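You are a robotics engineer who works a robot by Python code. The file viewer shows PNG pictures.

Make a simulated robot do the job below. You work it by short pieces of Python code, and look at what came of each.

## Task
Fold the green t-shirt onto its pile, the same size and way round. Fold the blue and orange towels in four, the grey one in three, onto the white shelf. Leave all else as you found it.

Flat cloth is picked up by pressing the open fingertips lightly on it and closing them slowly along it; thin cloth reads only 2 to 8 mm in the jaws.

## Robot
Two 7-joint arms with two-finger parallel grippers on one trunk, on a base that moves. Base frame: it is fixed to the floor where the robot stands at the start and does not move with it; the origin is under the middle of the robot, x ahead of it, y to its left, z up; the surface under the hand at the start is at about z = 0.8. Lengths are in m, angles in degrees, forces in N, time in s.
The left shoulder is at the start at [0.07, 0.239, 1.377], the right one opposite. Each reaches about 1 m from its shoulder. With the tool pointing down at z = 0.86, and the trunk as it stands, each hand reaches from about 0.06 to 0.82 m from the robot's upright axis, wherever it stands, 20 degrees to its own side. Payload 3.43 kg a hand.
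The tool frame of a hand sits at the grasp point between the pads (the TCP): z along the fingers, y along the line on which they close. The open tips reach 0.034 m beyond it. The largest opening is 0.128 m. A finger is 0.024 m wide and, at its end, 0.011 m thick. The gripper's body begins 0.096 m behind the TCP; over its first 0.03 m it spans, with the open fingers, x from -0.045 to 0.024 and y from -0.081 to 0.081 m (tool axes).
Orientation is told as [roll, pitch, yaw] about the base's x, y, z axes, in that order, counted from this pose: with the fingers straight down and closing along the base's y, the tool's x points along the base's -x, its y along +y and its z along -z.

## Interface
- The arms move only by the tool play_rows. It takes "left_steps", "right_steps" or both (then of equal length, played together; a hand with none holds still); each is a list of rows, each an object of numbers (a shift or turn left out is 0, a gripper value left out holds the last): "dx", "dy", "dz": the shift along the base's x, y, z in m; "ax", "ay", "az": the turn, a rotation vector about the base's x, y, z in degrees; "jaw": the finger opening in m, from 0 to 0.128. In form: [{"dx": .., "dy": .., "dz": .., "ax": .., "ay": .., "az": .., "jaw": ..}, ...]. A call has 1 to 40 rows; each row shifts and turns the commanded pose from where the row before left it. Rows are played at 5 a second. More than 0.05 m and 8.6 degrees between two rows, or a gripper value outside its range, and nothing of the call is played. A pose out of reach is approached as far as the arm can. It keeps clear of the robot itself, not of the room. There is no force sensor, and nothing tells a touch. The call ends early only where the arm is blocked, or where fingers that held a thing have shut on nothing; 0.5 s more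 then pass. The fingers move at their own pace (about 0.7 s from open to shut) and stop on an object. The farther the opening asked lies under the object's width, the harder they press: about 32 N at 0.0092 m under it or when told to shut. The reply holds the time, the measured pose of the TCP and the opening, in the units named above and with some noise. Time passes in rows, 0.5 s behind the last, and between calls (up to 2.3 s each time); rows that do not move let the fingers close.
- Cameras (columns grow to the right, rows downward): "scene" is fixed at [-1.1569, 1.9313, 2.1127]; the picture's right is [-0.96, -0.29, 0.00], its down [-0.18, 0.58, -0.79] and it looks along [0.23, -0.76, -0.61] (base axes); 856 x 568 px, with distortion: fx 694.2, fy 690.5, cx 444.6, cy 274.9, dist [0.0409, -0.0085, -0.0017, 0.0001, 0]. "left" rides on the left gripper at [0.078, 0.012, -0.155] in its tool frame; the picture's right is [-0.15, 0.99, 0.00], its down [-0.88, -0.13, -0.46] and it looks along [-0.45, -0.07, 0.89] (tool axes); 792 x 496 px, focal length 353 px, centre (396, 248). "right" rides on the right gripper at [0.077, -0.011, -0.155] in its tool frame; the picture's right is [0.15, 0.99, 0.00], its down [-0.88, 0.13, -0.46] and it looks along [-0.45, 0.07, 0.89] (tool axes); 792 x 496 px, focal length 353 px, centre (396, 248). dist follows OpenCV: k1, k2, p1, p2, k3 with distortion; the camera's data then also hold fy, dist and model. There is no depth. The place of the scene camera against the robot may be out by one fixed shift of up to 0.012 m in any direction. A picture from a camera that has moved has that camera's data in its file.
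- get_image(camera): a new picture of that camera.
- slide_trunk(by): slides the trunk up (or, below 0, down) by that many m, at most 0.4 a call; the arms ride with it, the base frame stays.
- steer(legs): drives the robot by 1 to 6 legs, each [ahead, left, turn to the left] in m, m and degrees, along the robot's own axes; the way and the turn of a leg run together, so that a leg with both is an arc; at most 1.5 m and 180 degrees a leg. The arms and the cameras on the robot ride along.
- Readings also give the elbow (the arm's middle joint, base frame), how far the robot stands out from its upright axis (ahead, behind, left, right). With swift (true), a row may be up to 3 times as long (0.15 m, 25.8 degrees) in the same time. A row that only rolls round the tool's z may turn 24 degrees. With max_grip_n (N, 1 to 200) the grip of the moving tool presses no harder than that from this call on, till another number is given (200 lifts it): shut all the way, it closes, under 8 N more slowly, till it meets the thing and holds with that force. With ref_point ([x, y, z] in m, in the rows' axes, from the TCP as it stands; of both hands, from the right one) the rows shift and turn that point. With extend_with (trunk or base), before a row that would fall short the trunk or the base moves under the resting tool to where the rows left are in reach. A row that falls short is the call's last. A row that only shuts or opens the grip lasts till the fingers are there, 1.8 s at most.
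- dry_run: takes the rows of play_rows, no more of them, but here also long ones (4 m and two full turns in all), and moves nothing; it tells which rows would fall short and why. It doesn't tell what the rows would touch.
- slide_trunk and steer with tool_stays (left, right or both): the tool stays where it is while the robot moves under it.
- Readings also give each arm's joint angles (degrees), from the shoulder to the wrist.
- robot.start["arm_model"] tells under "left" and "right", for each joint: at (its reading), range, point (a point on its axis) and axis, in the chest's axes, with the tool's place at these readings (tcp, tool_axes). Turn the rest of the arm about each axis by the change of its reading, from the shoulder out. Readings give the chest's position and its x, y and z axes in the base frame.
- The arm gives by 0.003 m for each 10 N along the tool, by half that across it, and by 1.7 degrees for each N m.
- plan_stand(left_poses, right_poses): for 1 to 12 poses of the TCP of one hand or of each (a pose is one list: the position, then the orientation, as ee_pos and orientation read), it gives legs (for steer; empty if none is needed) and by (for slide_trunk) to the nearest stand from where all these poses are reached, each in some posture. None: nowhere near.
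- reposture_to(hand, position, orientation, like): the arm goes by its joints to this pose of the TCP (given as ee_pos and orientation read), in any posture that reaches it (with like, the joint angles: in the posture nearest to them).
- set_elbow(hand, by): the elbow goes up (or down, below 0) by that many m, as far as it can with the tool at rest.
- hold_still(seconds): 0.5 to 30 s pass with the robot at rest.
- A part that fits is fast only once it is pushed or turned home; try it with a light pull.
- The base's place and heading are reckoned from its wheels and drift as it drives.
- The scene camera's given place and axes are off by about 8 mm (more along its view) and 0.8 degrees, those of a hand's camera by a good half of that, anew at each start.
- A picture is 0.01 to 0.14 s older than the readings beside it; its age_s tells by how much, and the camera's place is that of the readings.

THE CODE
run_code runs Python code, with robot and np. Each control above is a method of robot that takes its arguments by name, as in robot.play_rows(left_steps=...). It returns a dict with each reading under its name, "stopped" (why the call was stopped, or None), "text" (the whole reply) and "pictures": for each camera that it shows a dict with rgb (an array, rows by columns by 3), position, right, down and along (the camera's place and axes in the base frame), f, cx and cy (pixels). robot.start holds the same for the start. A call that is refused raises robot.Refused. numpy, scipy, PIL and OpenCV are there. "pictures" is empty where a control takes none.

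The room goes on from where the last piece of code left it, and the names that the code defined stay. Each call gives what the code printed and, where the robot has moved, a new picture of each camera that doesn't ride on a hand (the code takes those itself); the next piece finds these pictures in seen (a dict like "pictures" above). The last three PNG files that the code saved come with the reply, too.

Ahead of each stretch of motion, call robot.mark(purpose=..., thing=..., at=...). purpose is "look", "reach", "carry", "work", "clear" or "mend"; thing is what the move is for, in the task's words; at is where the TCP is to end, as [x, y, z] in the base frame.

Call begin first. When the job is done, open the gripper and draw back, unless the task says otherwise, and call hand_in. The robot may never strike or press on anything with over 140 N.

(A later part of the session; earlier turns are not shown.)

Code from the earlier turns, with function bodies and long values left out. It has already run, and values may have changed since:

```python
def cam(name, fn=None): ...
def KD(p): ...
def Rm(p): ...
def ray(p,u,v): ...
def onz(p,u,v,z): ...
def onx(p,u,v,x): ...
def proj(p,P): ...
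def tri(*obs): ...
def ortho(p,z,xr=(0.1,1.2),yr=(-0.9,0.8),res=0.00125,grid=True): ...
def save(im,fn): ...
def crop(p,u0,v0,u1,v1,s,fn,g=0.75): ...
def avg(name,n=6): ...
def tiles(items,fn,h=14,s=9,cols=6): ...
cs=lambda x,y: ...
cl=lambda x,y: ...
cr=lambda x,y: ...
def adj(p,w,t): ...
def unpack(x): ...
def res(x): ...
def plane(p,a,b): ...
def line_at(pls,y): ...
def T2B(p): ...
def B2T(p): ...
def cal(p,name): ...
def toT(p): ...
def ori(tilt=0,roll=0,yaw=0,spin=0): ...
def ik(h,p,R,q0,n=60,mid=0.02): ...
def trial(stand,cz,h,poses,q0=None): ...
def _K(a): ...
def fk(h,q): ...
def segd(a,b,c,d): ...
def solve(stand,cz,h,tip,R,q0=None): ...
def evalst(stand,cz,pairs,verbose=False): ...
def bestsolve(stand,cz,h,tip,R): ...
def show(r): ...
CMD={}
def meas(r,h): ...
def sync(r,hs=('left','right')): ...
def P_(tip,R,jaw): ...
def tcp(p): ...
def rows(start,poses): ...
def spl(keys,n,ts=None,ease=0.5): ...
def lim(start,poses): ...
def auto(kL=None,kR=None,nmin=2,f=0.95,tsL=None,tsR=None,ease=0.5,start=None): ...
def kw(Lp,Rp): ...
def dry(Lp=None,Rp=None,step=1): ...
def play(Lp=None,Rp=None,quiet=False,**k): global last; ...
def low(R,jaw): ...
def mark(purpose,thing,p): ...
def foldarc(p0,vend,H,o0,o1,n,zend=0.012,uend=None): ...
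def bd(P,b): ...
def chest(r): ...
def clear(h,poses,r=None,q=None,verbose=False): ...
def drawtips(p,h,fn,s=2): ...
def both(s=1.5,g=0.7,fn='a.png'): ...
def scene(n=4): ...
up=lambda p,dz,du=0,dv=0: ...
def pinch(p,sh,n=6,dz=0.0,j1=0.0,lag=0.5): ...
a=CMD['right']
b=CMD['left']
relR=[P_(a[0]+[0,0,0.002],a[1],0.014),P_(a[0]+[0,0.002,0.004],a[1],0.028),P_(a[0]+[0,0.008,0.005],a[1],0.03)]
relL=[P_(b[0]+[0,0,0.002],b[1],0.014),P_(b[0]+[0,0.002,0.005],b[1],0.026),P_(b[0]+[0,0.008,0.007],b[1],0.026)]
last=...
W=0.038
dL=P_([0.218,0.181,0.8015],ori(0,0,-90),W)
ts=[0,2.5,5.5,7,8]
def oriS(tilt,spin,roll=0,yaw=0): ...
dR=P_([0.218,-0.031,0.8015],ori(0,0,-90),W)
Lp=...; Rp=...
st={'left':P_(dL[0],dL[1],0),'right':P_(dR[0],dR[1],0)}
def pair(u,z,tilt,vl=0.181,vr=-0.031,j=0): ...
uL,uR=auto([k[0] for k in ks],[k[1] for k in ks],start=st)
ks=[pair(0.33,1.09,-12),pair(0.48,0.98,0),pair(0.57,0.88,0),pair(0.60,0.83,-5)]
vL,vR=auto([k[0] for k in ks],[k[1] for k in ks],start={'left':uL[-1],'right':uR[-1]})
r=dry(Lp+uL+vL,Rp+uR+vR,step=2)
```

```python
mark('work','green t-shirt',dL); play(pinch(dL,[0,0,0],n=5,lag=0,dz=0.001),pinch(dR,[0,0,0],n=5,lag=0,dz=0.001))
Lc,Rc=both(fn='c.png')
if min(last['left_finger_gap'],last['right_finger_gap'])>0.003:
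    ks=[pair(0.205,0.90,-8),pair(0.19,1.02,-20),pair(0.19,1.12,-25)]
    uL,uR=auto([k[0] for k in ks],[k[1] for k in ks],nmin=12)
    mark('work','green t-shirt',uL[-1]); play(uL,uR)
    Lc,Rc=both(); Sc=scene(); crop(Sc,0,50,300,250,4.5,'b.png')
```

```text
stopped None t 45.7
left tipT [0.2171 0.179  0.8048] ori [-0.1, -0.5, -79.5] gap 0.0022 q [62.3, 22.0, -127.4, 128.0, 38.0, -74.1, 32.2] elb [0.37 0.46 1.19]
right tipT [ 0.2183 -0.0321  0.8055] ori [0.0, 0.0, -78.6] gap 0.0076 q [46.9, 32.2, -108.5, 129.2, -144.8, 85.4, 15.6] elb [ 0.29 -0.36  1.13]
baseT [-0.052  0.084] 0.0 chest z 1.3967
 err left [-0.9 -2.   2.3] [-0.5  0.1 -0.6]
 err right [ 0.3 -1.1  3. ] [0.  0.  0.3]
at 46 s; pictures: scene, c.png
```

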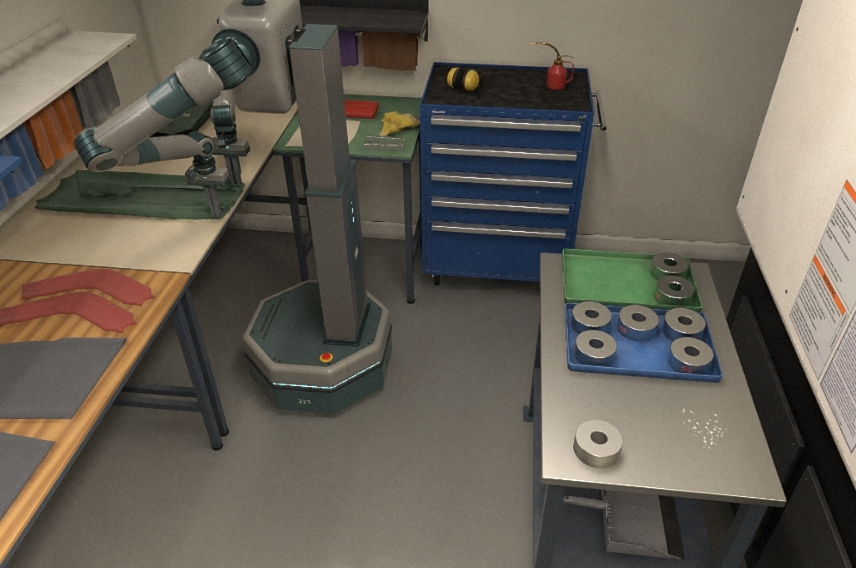

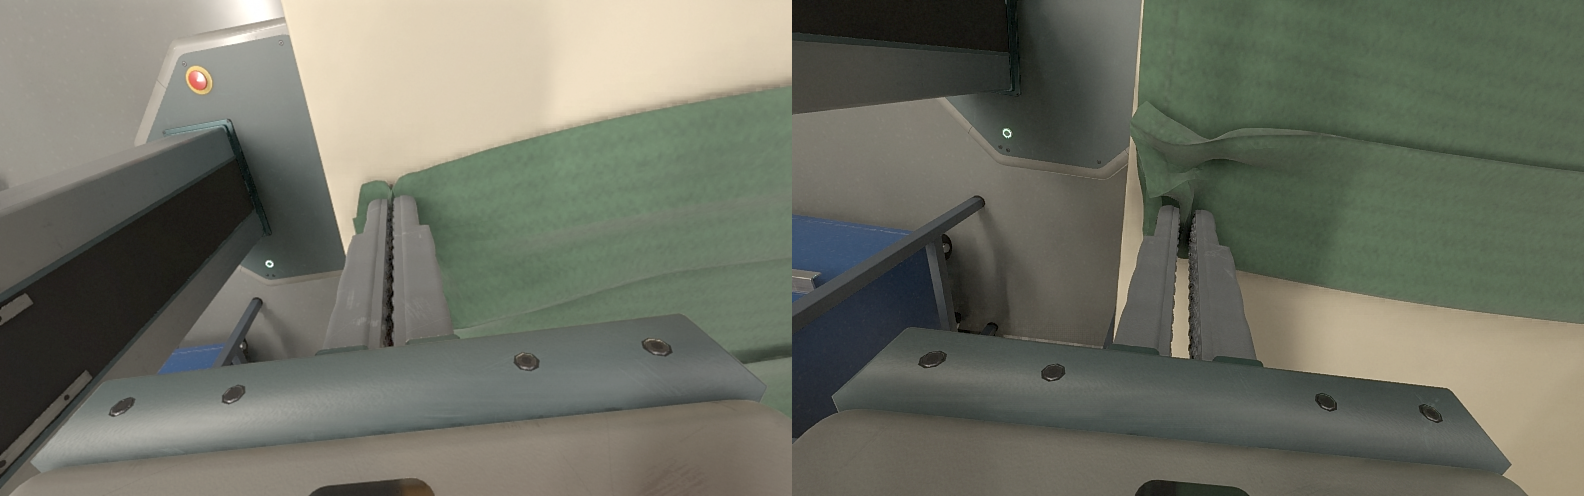

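```python
ks=[pair(0.205,0.90,-8),pair(0.19,1.02,-20),pair(0.19,1.12,-25)]
uL,uR=auto([k[0] for k in ks],[k[1] for k in ks],nmin=12)
mark('work','green t-shirt',uL[-1]); play(uL[:5],uR[:5])
Lc,Rc=both(); Sc=scene(); crop(Sc,0,50,300,250,4.5,'b.png')
```

```text
stopped None t 47.8
left tipT [0.2001 0.1792 0.9289] ori [-10.5, -0.2, -79.1] gap 0.0022 q [74.9, 23.4, -119.5, 139.8, 62.2, -73.8, 31.2] elb [0.4  0.47 1.28]
right tipT [ 0.2011 -0.0322  0.9296] ori [-10.3, -0.3, -79.0] gap 0.003 q [56.8, 32.2, -99.2, 141.1, -118.8, 92.3, 20.2] elb [ 0.33 -0.36  1.18]
baseT [-0.052  0.084] 0.0 chest z 1.3969
 err left [-0.7 -1.8  0.9] [-0.2 -0.3 -0.2]
 err right [ 0.3 -1.2  1.7] [-0.3 -0.5 -0.1]
at 48 s; pictures: scene, a.png, b.png
```

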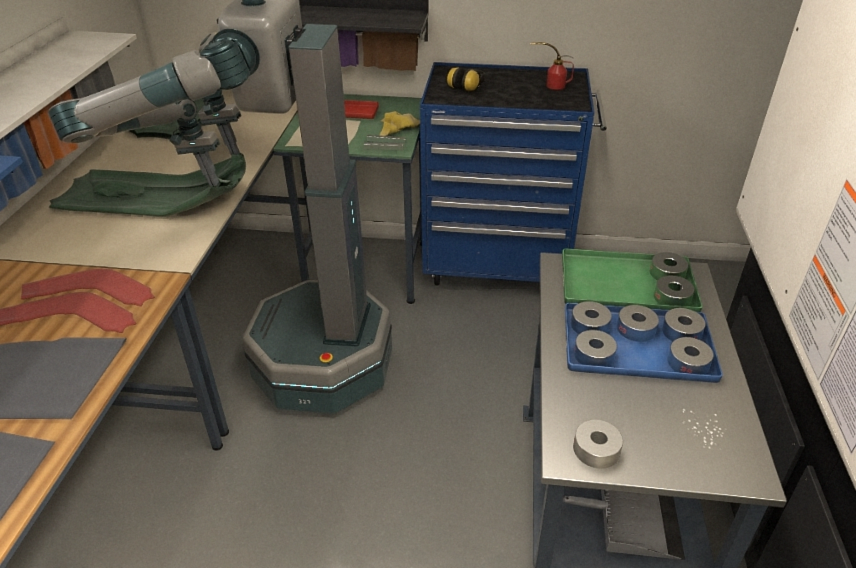

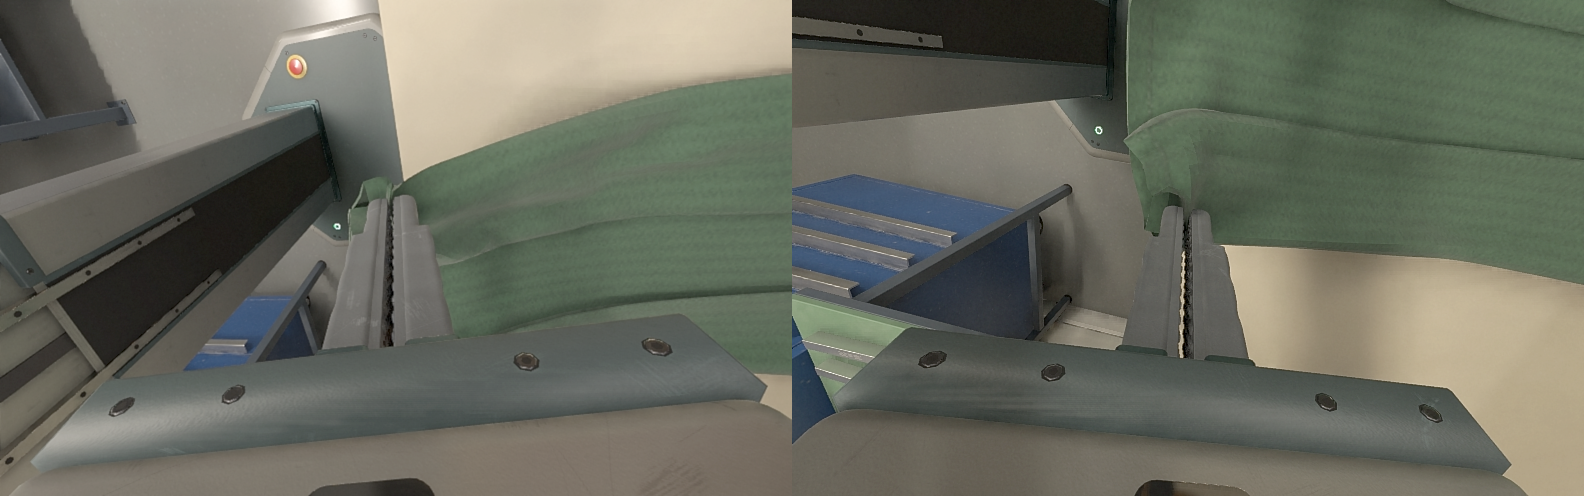

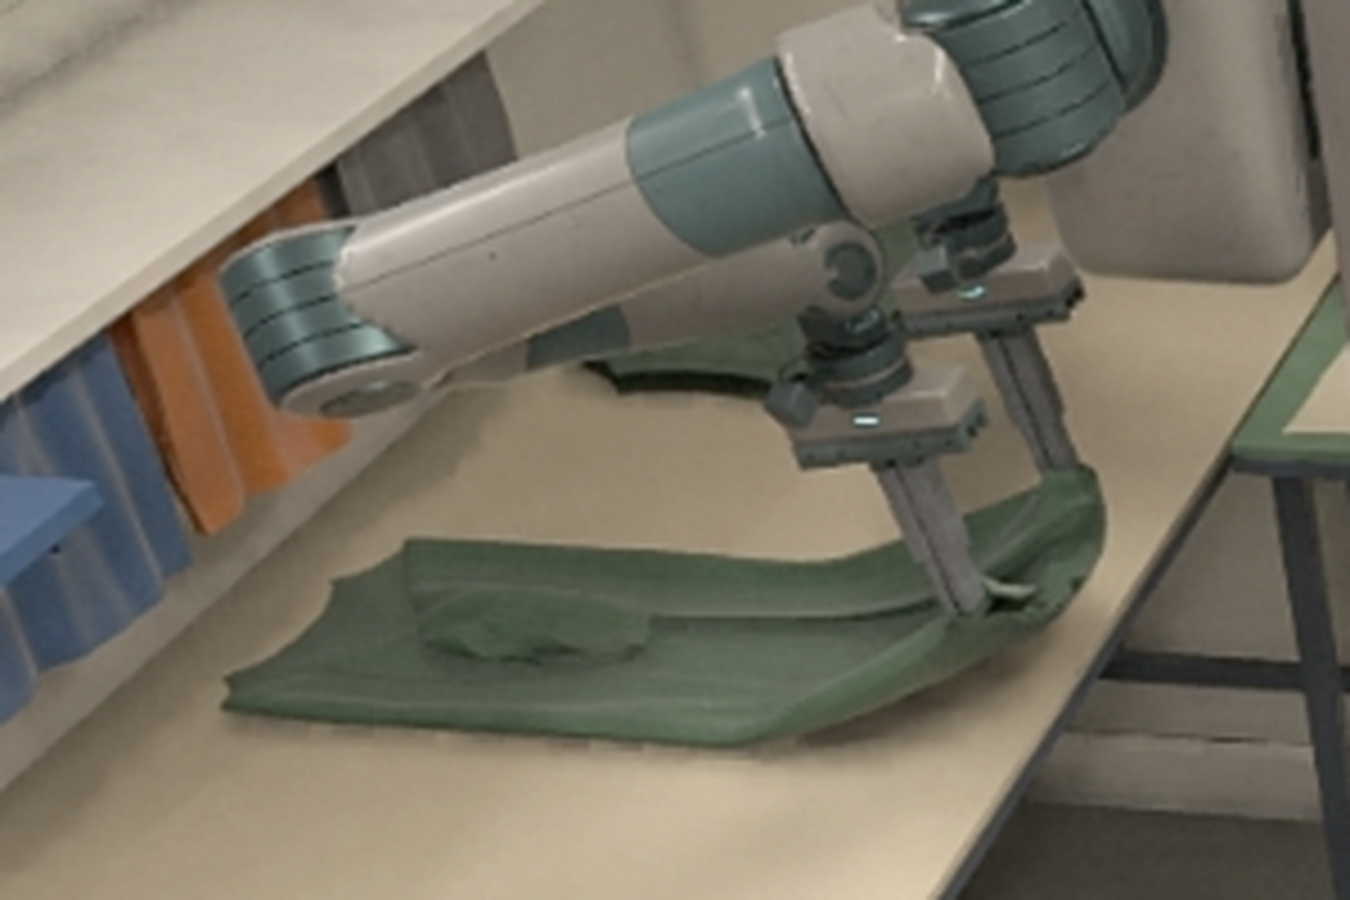

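```python
VL,VR=0.192,-0.040
ks=[pair(0.19,1.02,-20,0.188,-0.037),pair(0.19,1.11,-25,VL,VR)]
uL,uR=auto([k[0] for k in ks],[k[1] for k in ks],nmin=7)
r=dry(uL,uR)
if 'every row' in r['text']:
    play(uL,uR)
    Lc,Rc=both(); Sc=scene(); crop(Sc,0,50,300,250,4.5,'b.png'); save(ortho(Sc,0.801,(0.1,1.0),(-0.4,0.5),0.001),'c.png')
```

```text
every row is in reach
stopped None t 50.0
left tipT [0.1895 0.1915 1.1102] ori [-24.9, -0.5, -79.3] gap 0.0022 q [94.1, 29.7, -103.2, 143.9, 106.6, -71.1, 17.9] elb [0.4  0.51 1.42]
right tipT [ 0.1917 -0.0396  1.1105] ori [-25.2, -0.5, -78.7] gap 0.0028 q [74.3, 32.7, -81.2, 144.2, -74.1, 92.1, 22.5] elb [ 0.38 -0.36  1.3 ]
baseT [-0.052  0.084] 0.0 chest z 1.3952
 err left [-0.5 -0.5  0.2] [-0.5 -0.1 -0.4]
 err right [1.7 0.4 0.5] [-0.5  0.2  0.2]
at 50 s; pictures: scene, a.png, b.png, c.png
```

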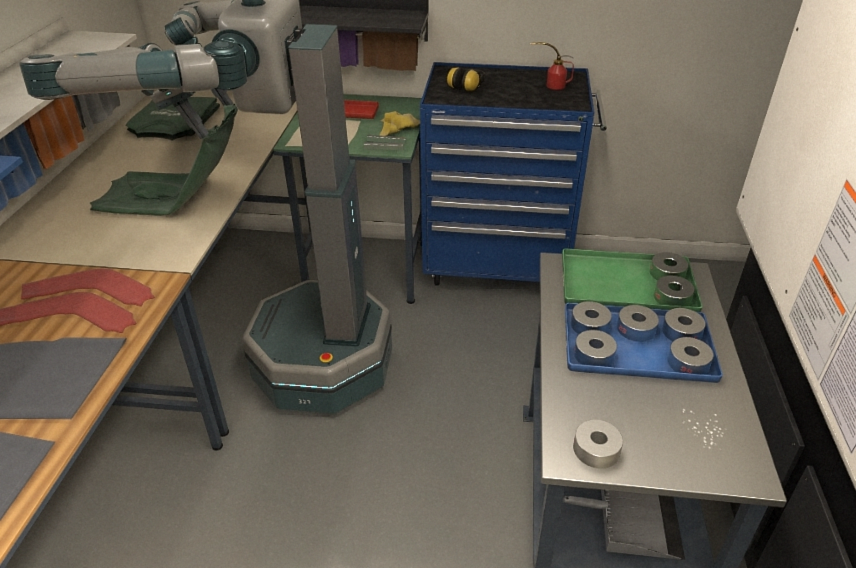

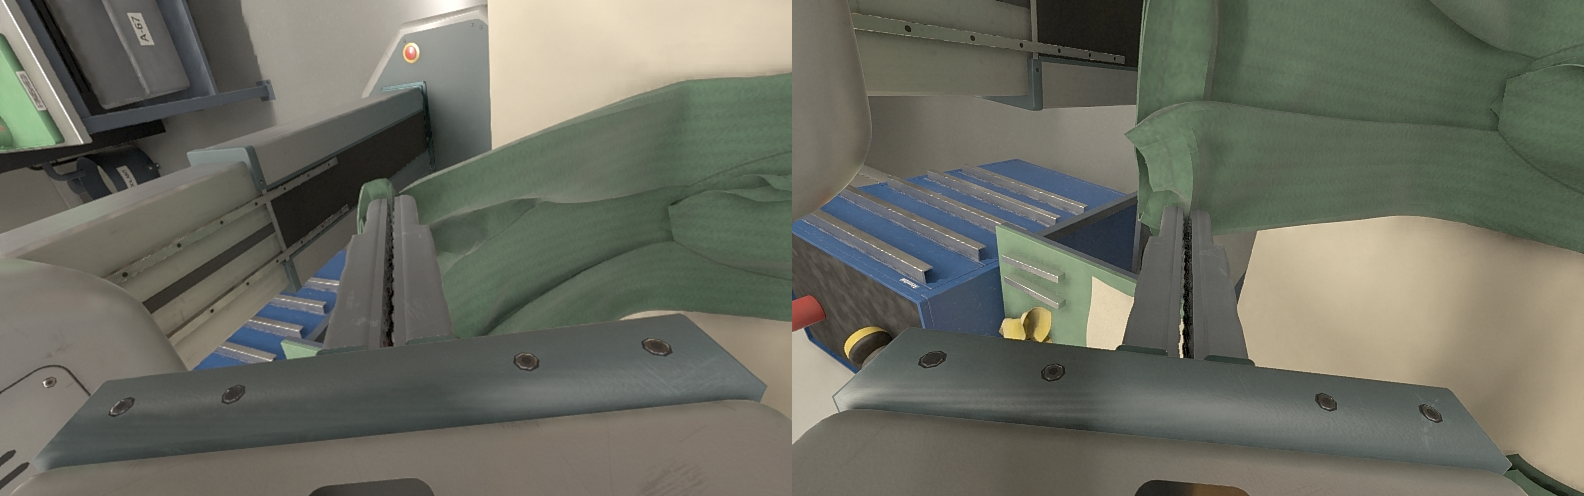

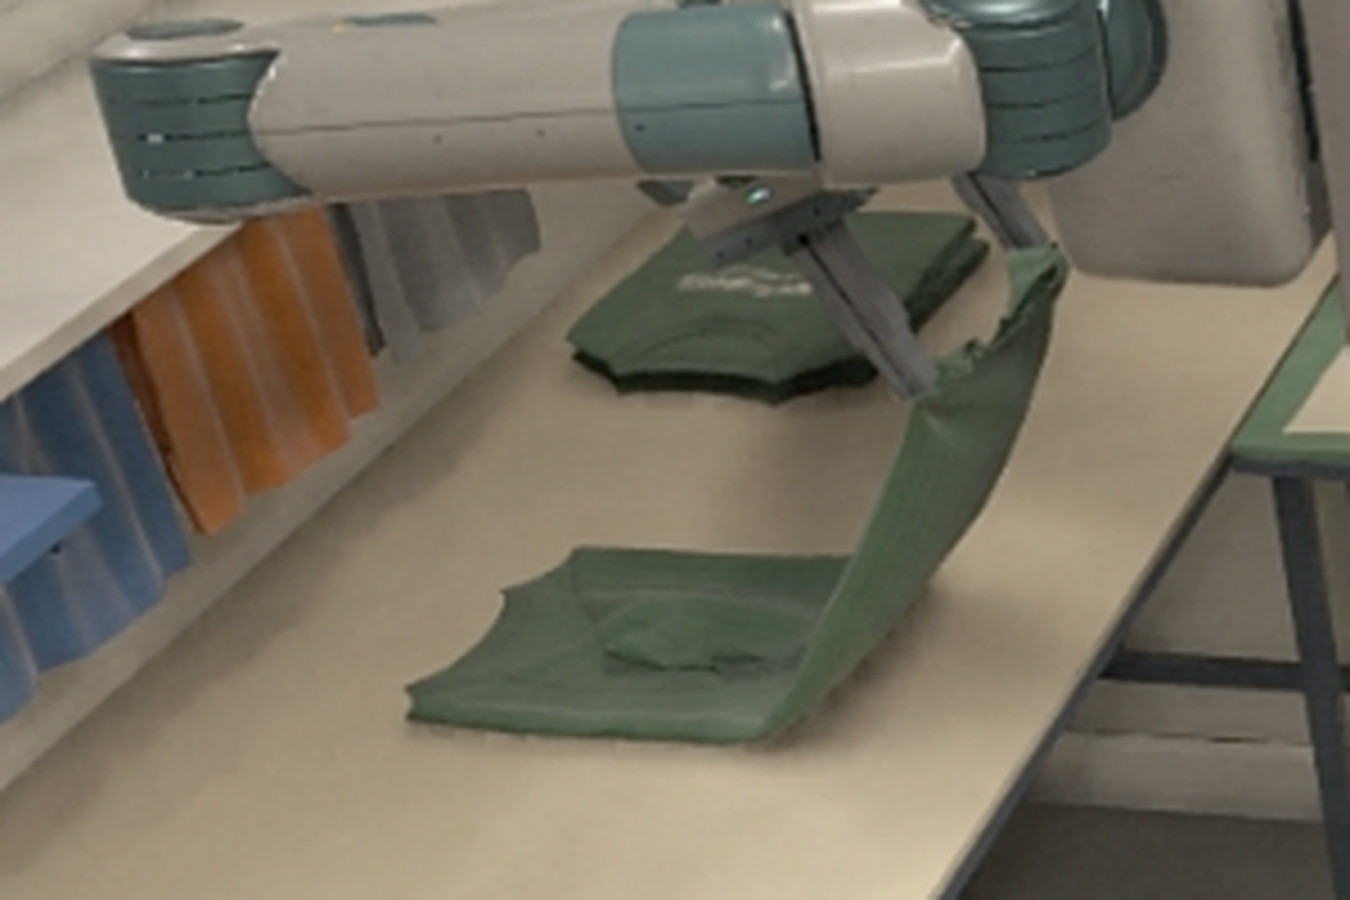

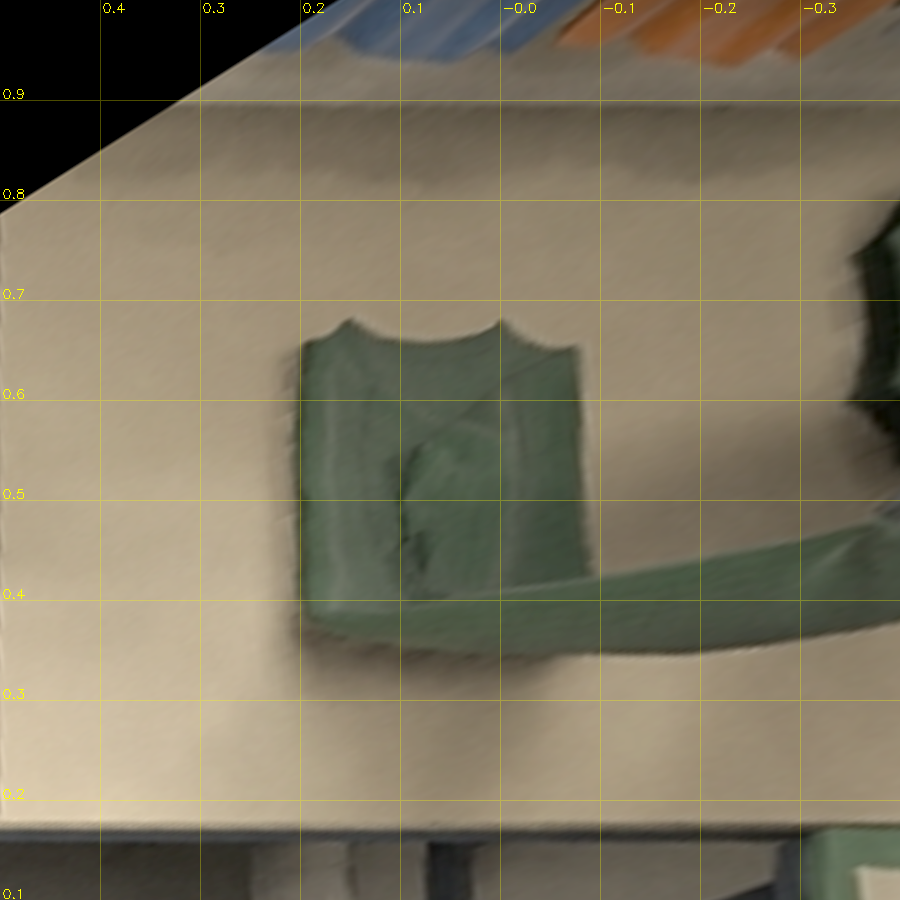

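```python
VL,VR=0.187,-0.047
ks=[pair(0.30,1.085,-14,0.19,-0.043),pair(0.43,1.04,-2,VL,VR),pair(0.53,0.955,6,VL,VR),pair(0.592,0.875,7,VL,VR),pair(0.612,0.832,2,VL,VR)]
vL,vR=auto([k[0] for k in ks],[k[1] for k in ks],nmin=18)
clear('left',vL);clear('right',vR)
r=dry(vL,vR)
if 'every row' in r['text']:
    mark('work','green t-shirt',vL[-1]); play(vL,vR)
    Lc,Rc=both(); Sc=scene(); crop(Sc,0,90,300,290,4.5,'b.png'); save(np.hstack([ortho(Lc,0.81,(0.2,0.9),(-0.2,0.35),0.0008),ortho(Rc,0.81,(0.2,0.9),(-0.2,0.35),0.0008)]),'c.png')
```

```text
left clear<6cm: {('fore', 'white'): (0.039, 16), ('hand', 'white'): (0.049, 16)} end q [  70.   18. -104.   69.   76.  -64.  -33.] elb [0.41 0.42 1.25]
right clear<6cm: {('fore', 'white'): (0.039, 16), ('hand', 'white'): (0.049, 16)} end q [  66.   21.  -95.   71. -109.   69.  -36.] elb [ 0.39 -0.28  1.23]
every row is in reach
stopped None t 54.5
left tipT [0.6108 0.1864 0.8322] ori [2.1, -0.5, -79.4] gap 0.0022 q [74.3, 17.3, -111.5, 71.4, 80.9, -59.2, -30.7] elb [0.42 0.42 1.27]
right tipT [ 0.6123 -0.0468  0.8324] ori [2.4, -0.1, -78.7] gap 0.0028 q [63.2, 22.1, -90.1, 72.9, -113.6, 71.9, -35.5] elb [ 0.38 -0.29  1.21]
baseT [-0.052  0.084] -0.1 chest z 1.3971
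 err left [-1.2 -0.6  0.2] [-0.5 -0.1 -0.5]
 err right [0.3 0.2 0.4] [-0.1 -0.4  0.2]
at 56 s; pictures: scene, a.png, b.png, c.png
```

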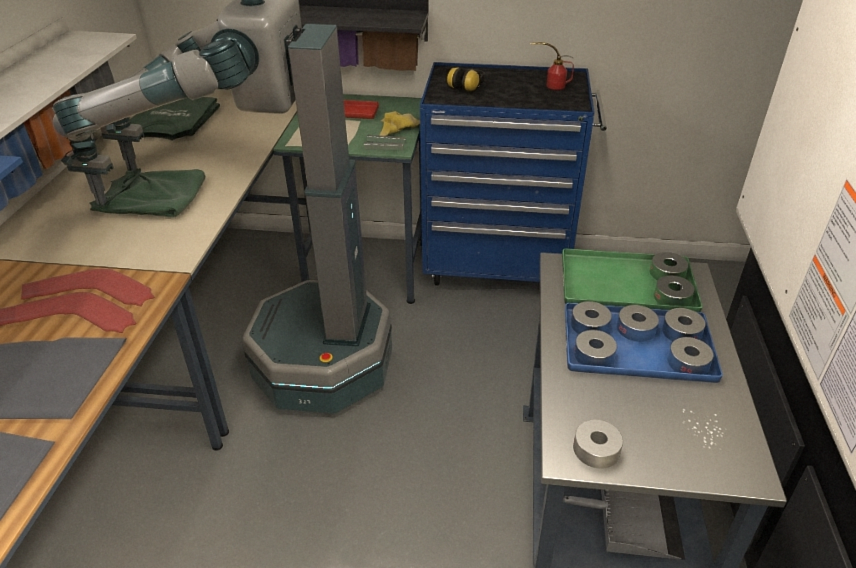

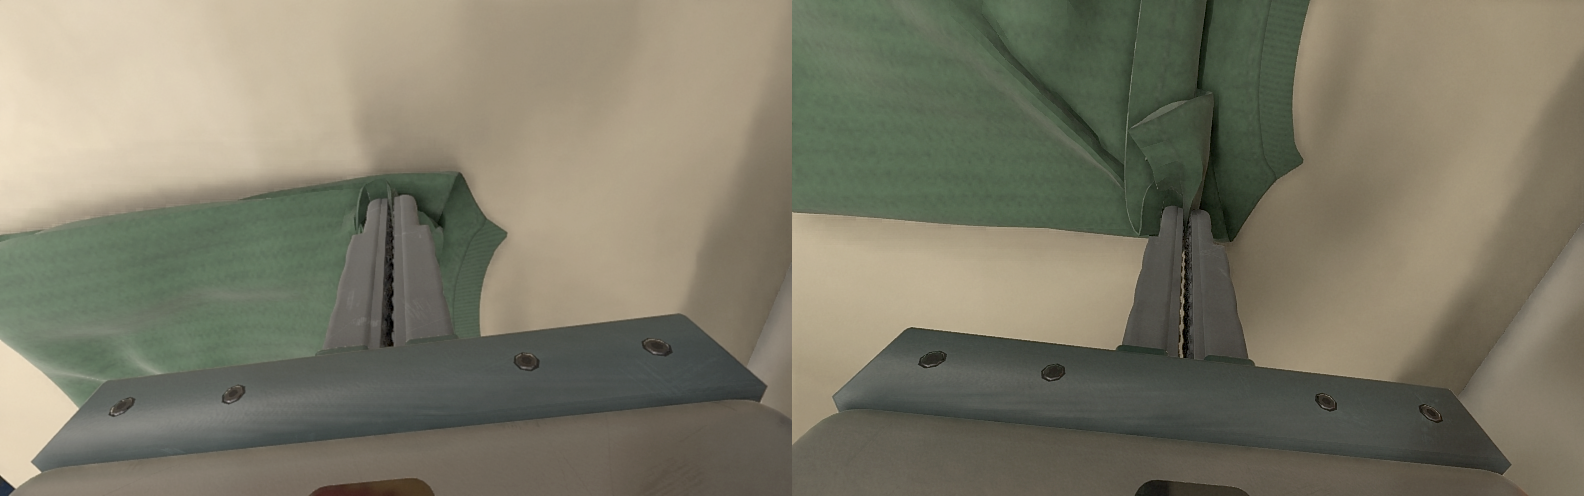

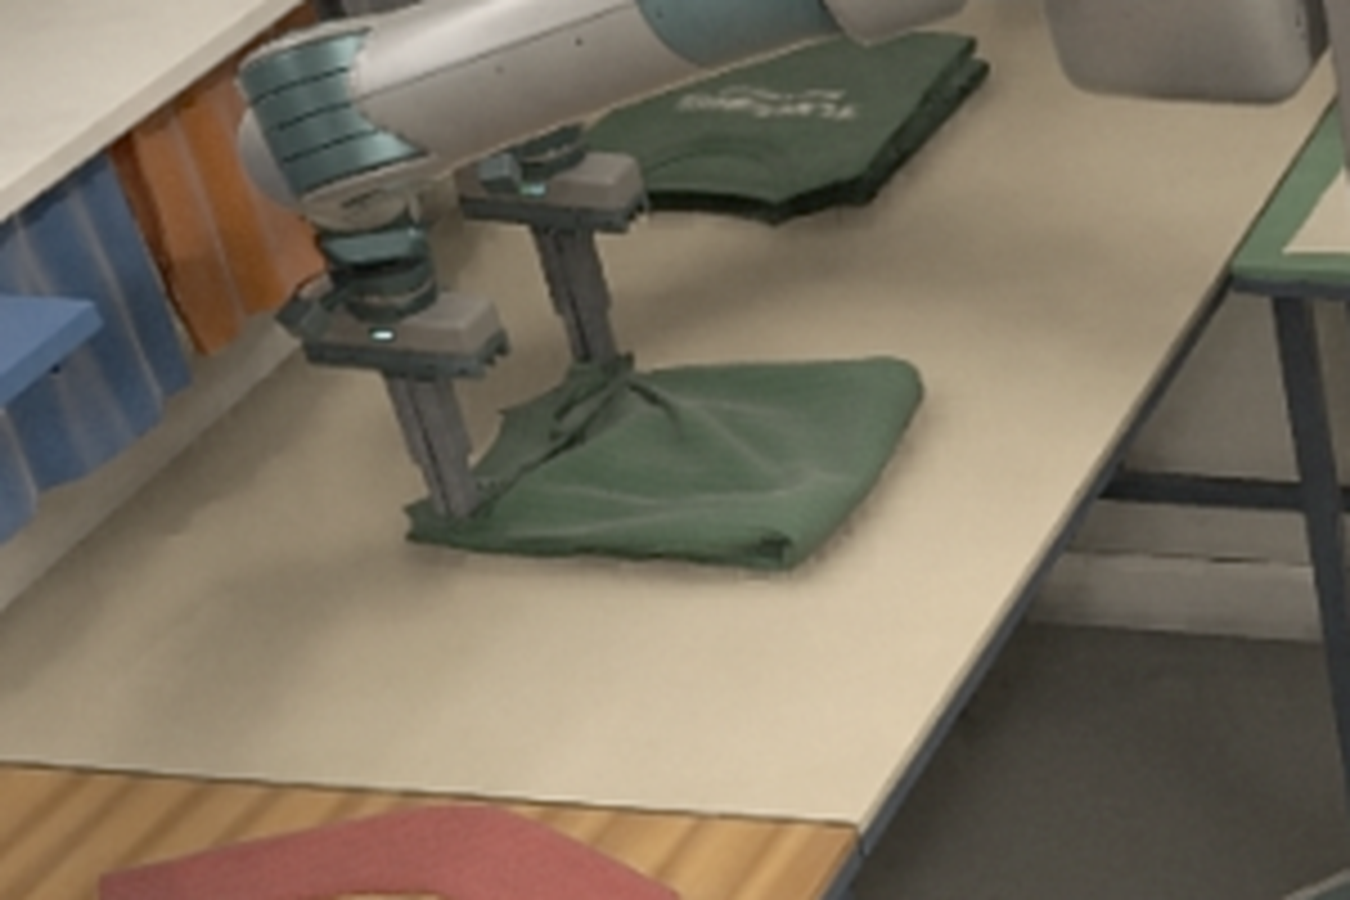

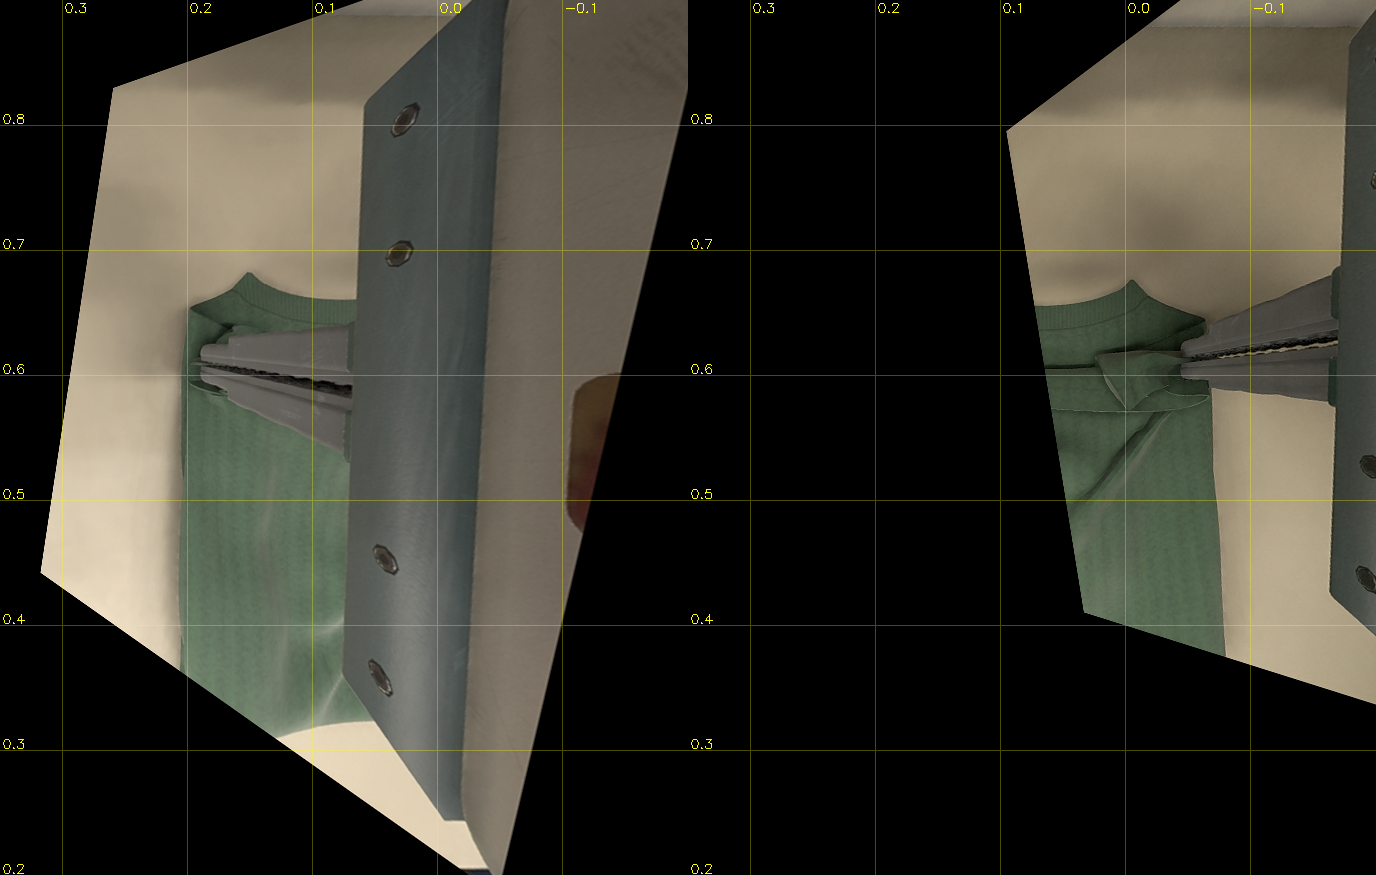

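```python
def nearf(u,z,t,g,vl=VL-0.006,vr=VR+0.004):
    c=np.array([u,0,z+0.011*np.sin(np.radians(max(t,0)))])+g/2*np.array([np.cos(np.radians(t)),0,np.sin(np.radians(t))])
    return pair(c[0],c[2],t,vl,vr,g)
k1=[pair(0.612,0.833,2,VL,VR,0.016),pair(0.612,0.838,2,VL,VR,0.03),nearf(0.580,0.842,2,0.05),nearf(0.560,0.836,2,0.07),nearf(0.555,0.824,3,0.07),nearf(0.560,0.819,4,0.07),
    nearf(0.575,0.818,6,0.07),nearf(0.595,0.818,9,0.07),nearf(0.618,0.818,13,0.07),nearf(0.642,0.818,17,0.07),nearf(0.662,0.819,21,0.07),nearf(0.676,0.826,25,0.07),nearf(0.675,0.848,28,0.07),nearf(0.655,0.875,28,0.07),nearf(0.625,0.90,26,0.07),nearf(0.59,0.915,23,0.07),nearf(0.56,0.925,20,0.07)]
Lp=[k[0] for k in k1];Rp=[k[1] for k in k1]
print(lim(CMD['left'],Lp));clear('left',Lp);clear('right',Rp)
r=dry(Lp,Rp)
if 'every row' in r['text']:
    mark('work','green t-shirt',Lp[11]); play(Lp,Rp)
    Lc,Rc=both(); Sc=scene(); crop(Sc,0,90,300,290,4.5,'b.png'); save(np.hstack([ortho(Lc,0.81,(0.2,0.9),(-0.2,0.35),0.0008),ortho(Rc,0.81,(0.2,0.9),(-0.2,0.35),0.0008)]),'c.png')
```

```text
(np.float64(0.744870368396978), np.float64(0.46511627906976766))
left clear<6cm: {('fore', 'white'): (0.034, 1), ('hand', 'white'): (0.046, 2)} end q [  74.   27. -100.  101.   52.  -72.   -7.] elb [0.4  0.49 1.29]
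right clear<6cm: {('fore', 'white'): (0.036, 2), ('hand', 'white'): (0.046, 2)} end q [  69.   31.  -93.  103. -130.   76.  -12.] elb [ 0.38 -0.35  1.26]
every row is in reach
stopped None t 61.0
left tipT [0.5928 0.1799 0.9411] ori [20.2, -0.2, -79.4] gap 0.0702 q [84.3, 24.9, -114.1, 102.4, 55.8, -63.7, 0.5] elb [0.42 0.48 1.34]
right tipT [ 0.5934 -0.0429  0.9408] ori [20.2, -0.4, -78.9] gap 0.07 q [67.3, 31.5, -90.0, 103.6, -131.7, 78.3, -13.4] elb [ 0.37 -0.35  1.25]
baseT [-0.052  0.084] 0.0 chest z 1.3956
 err left [-0.1 -1.1  0.4] [-0.2 -0.2 -0.5]
 err right [0.5 0.1 0.1] [-0.4 -0.2  0. ]
at 61 s; pictures: scene, a.png, b.png, c.png
```

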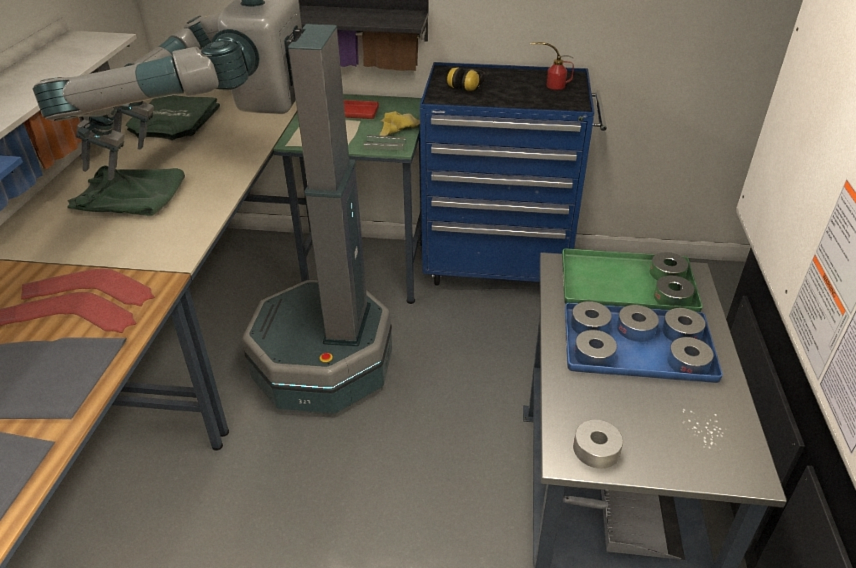

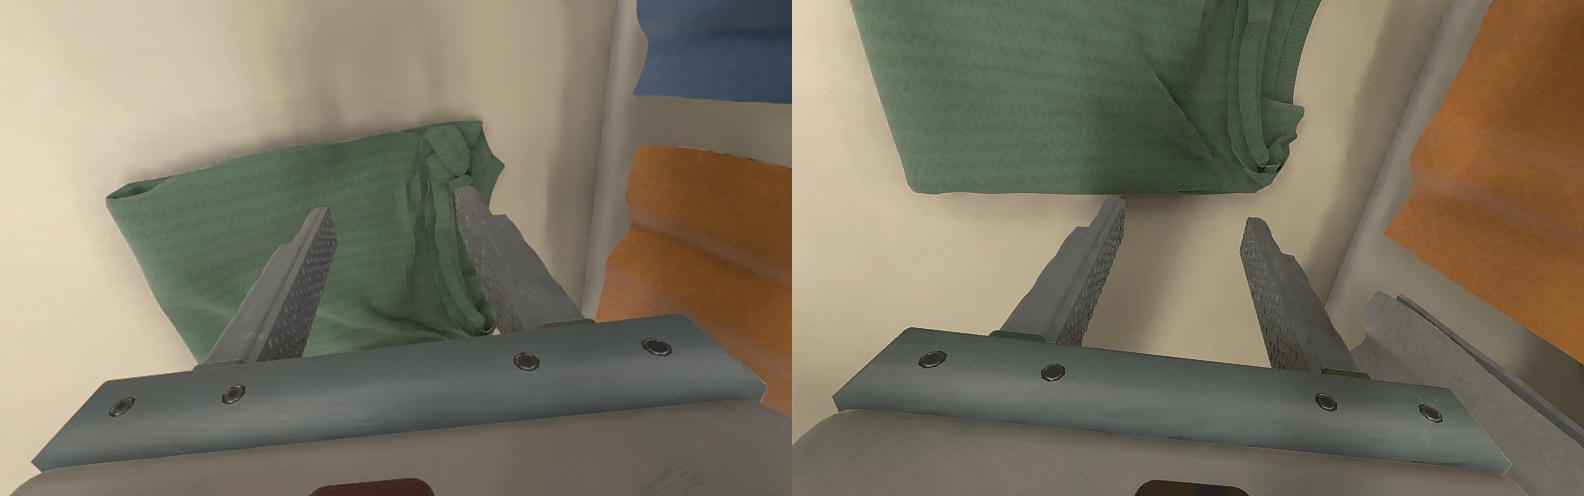

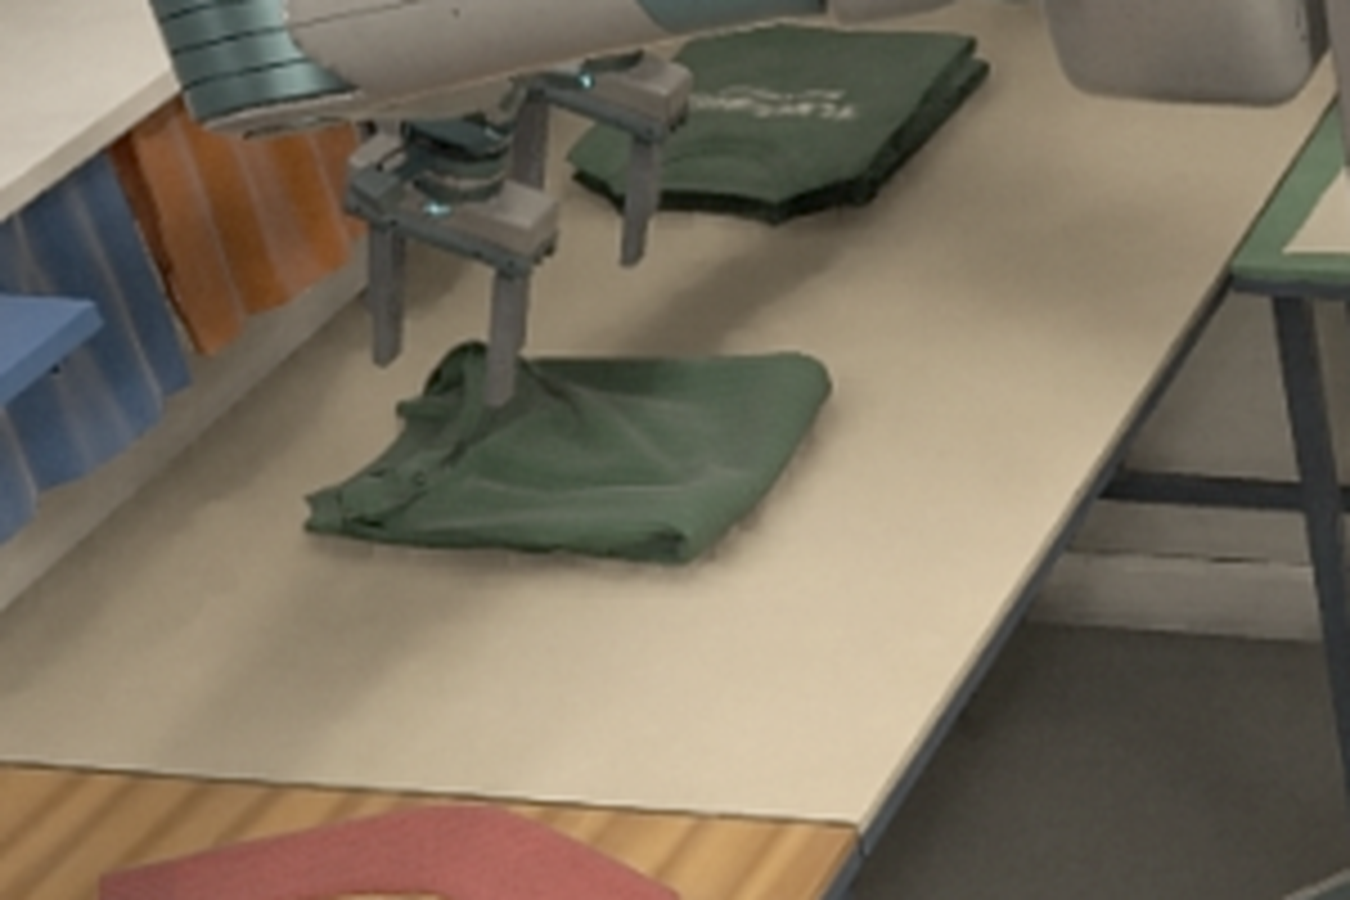

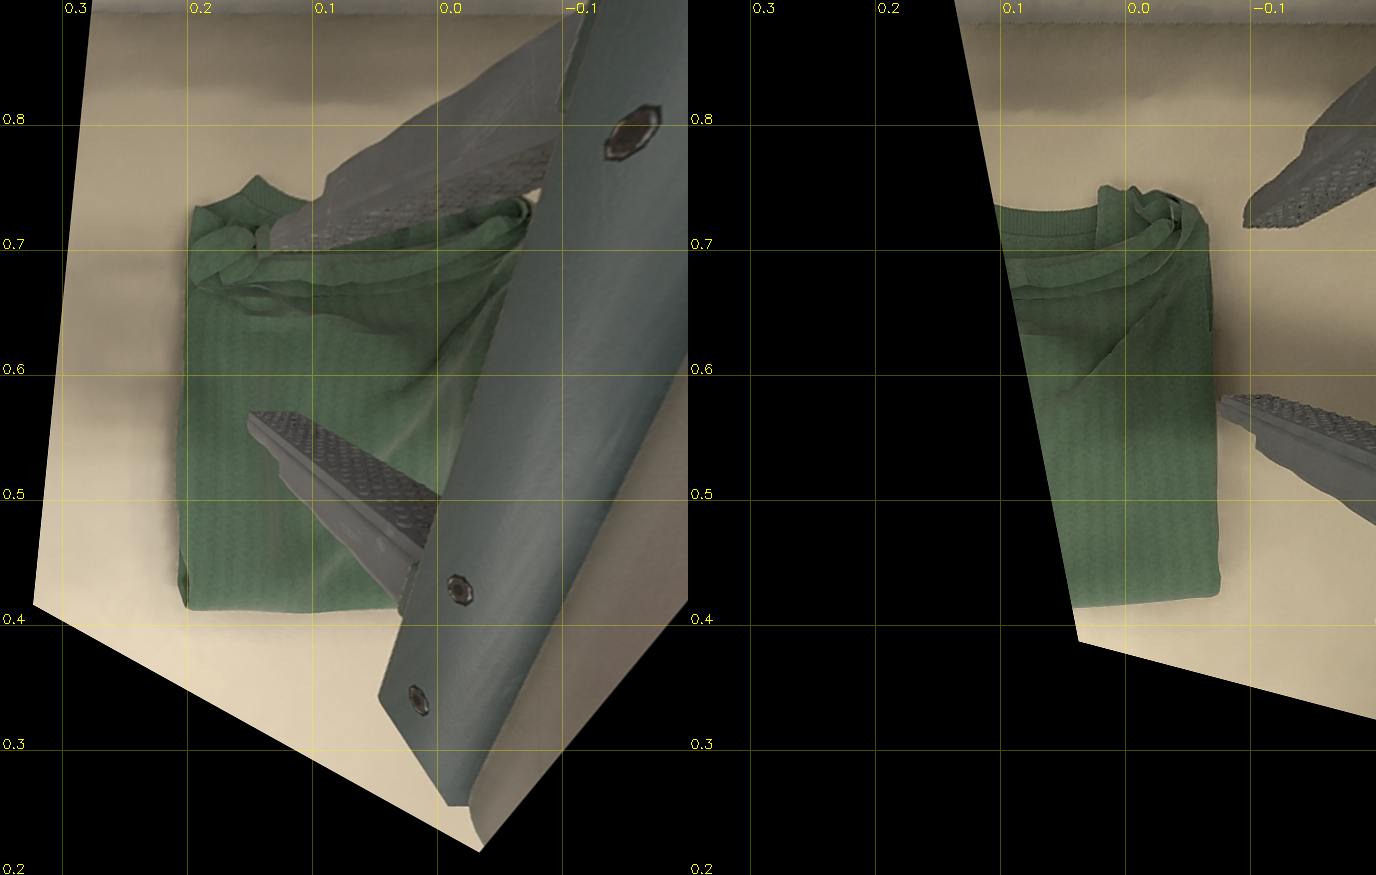

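```python
crop(Rc,330,0,570,230,5,'a.png');crop(Lc,370,100,540,360,5,'b.png');Sc=scene(10);crop(Sc,60,150,200,225,10,'c.png')
print(tri((Rc,1283-792,172),(Lc,488,333),(Sc,470/4.5,345/4.5+90)))
```

```text
(array([ 0.7127, -0.0341,  0.8443]), [0.0072, 0.0036, 0.0058])
at 61 s; pictures: a.png, b.png, c.png
```

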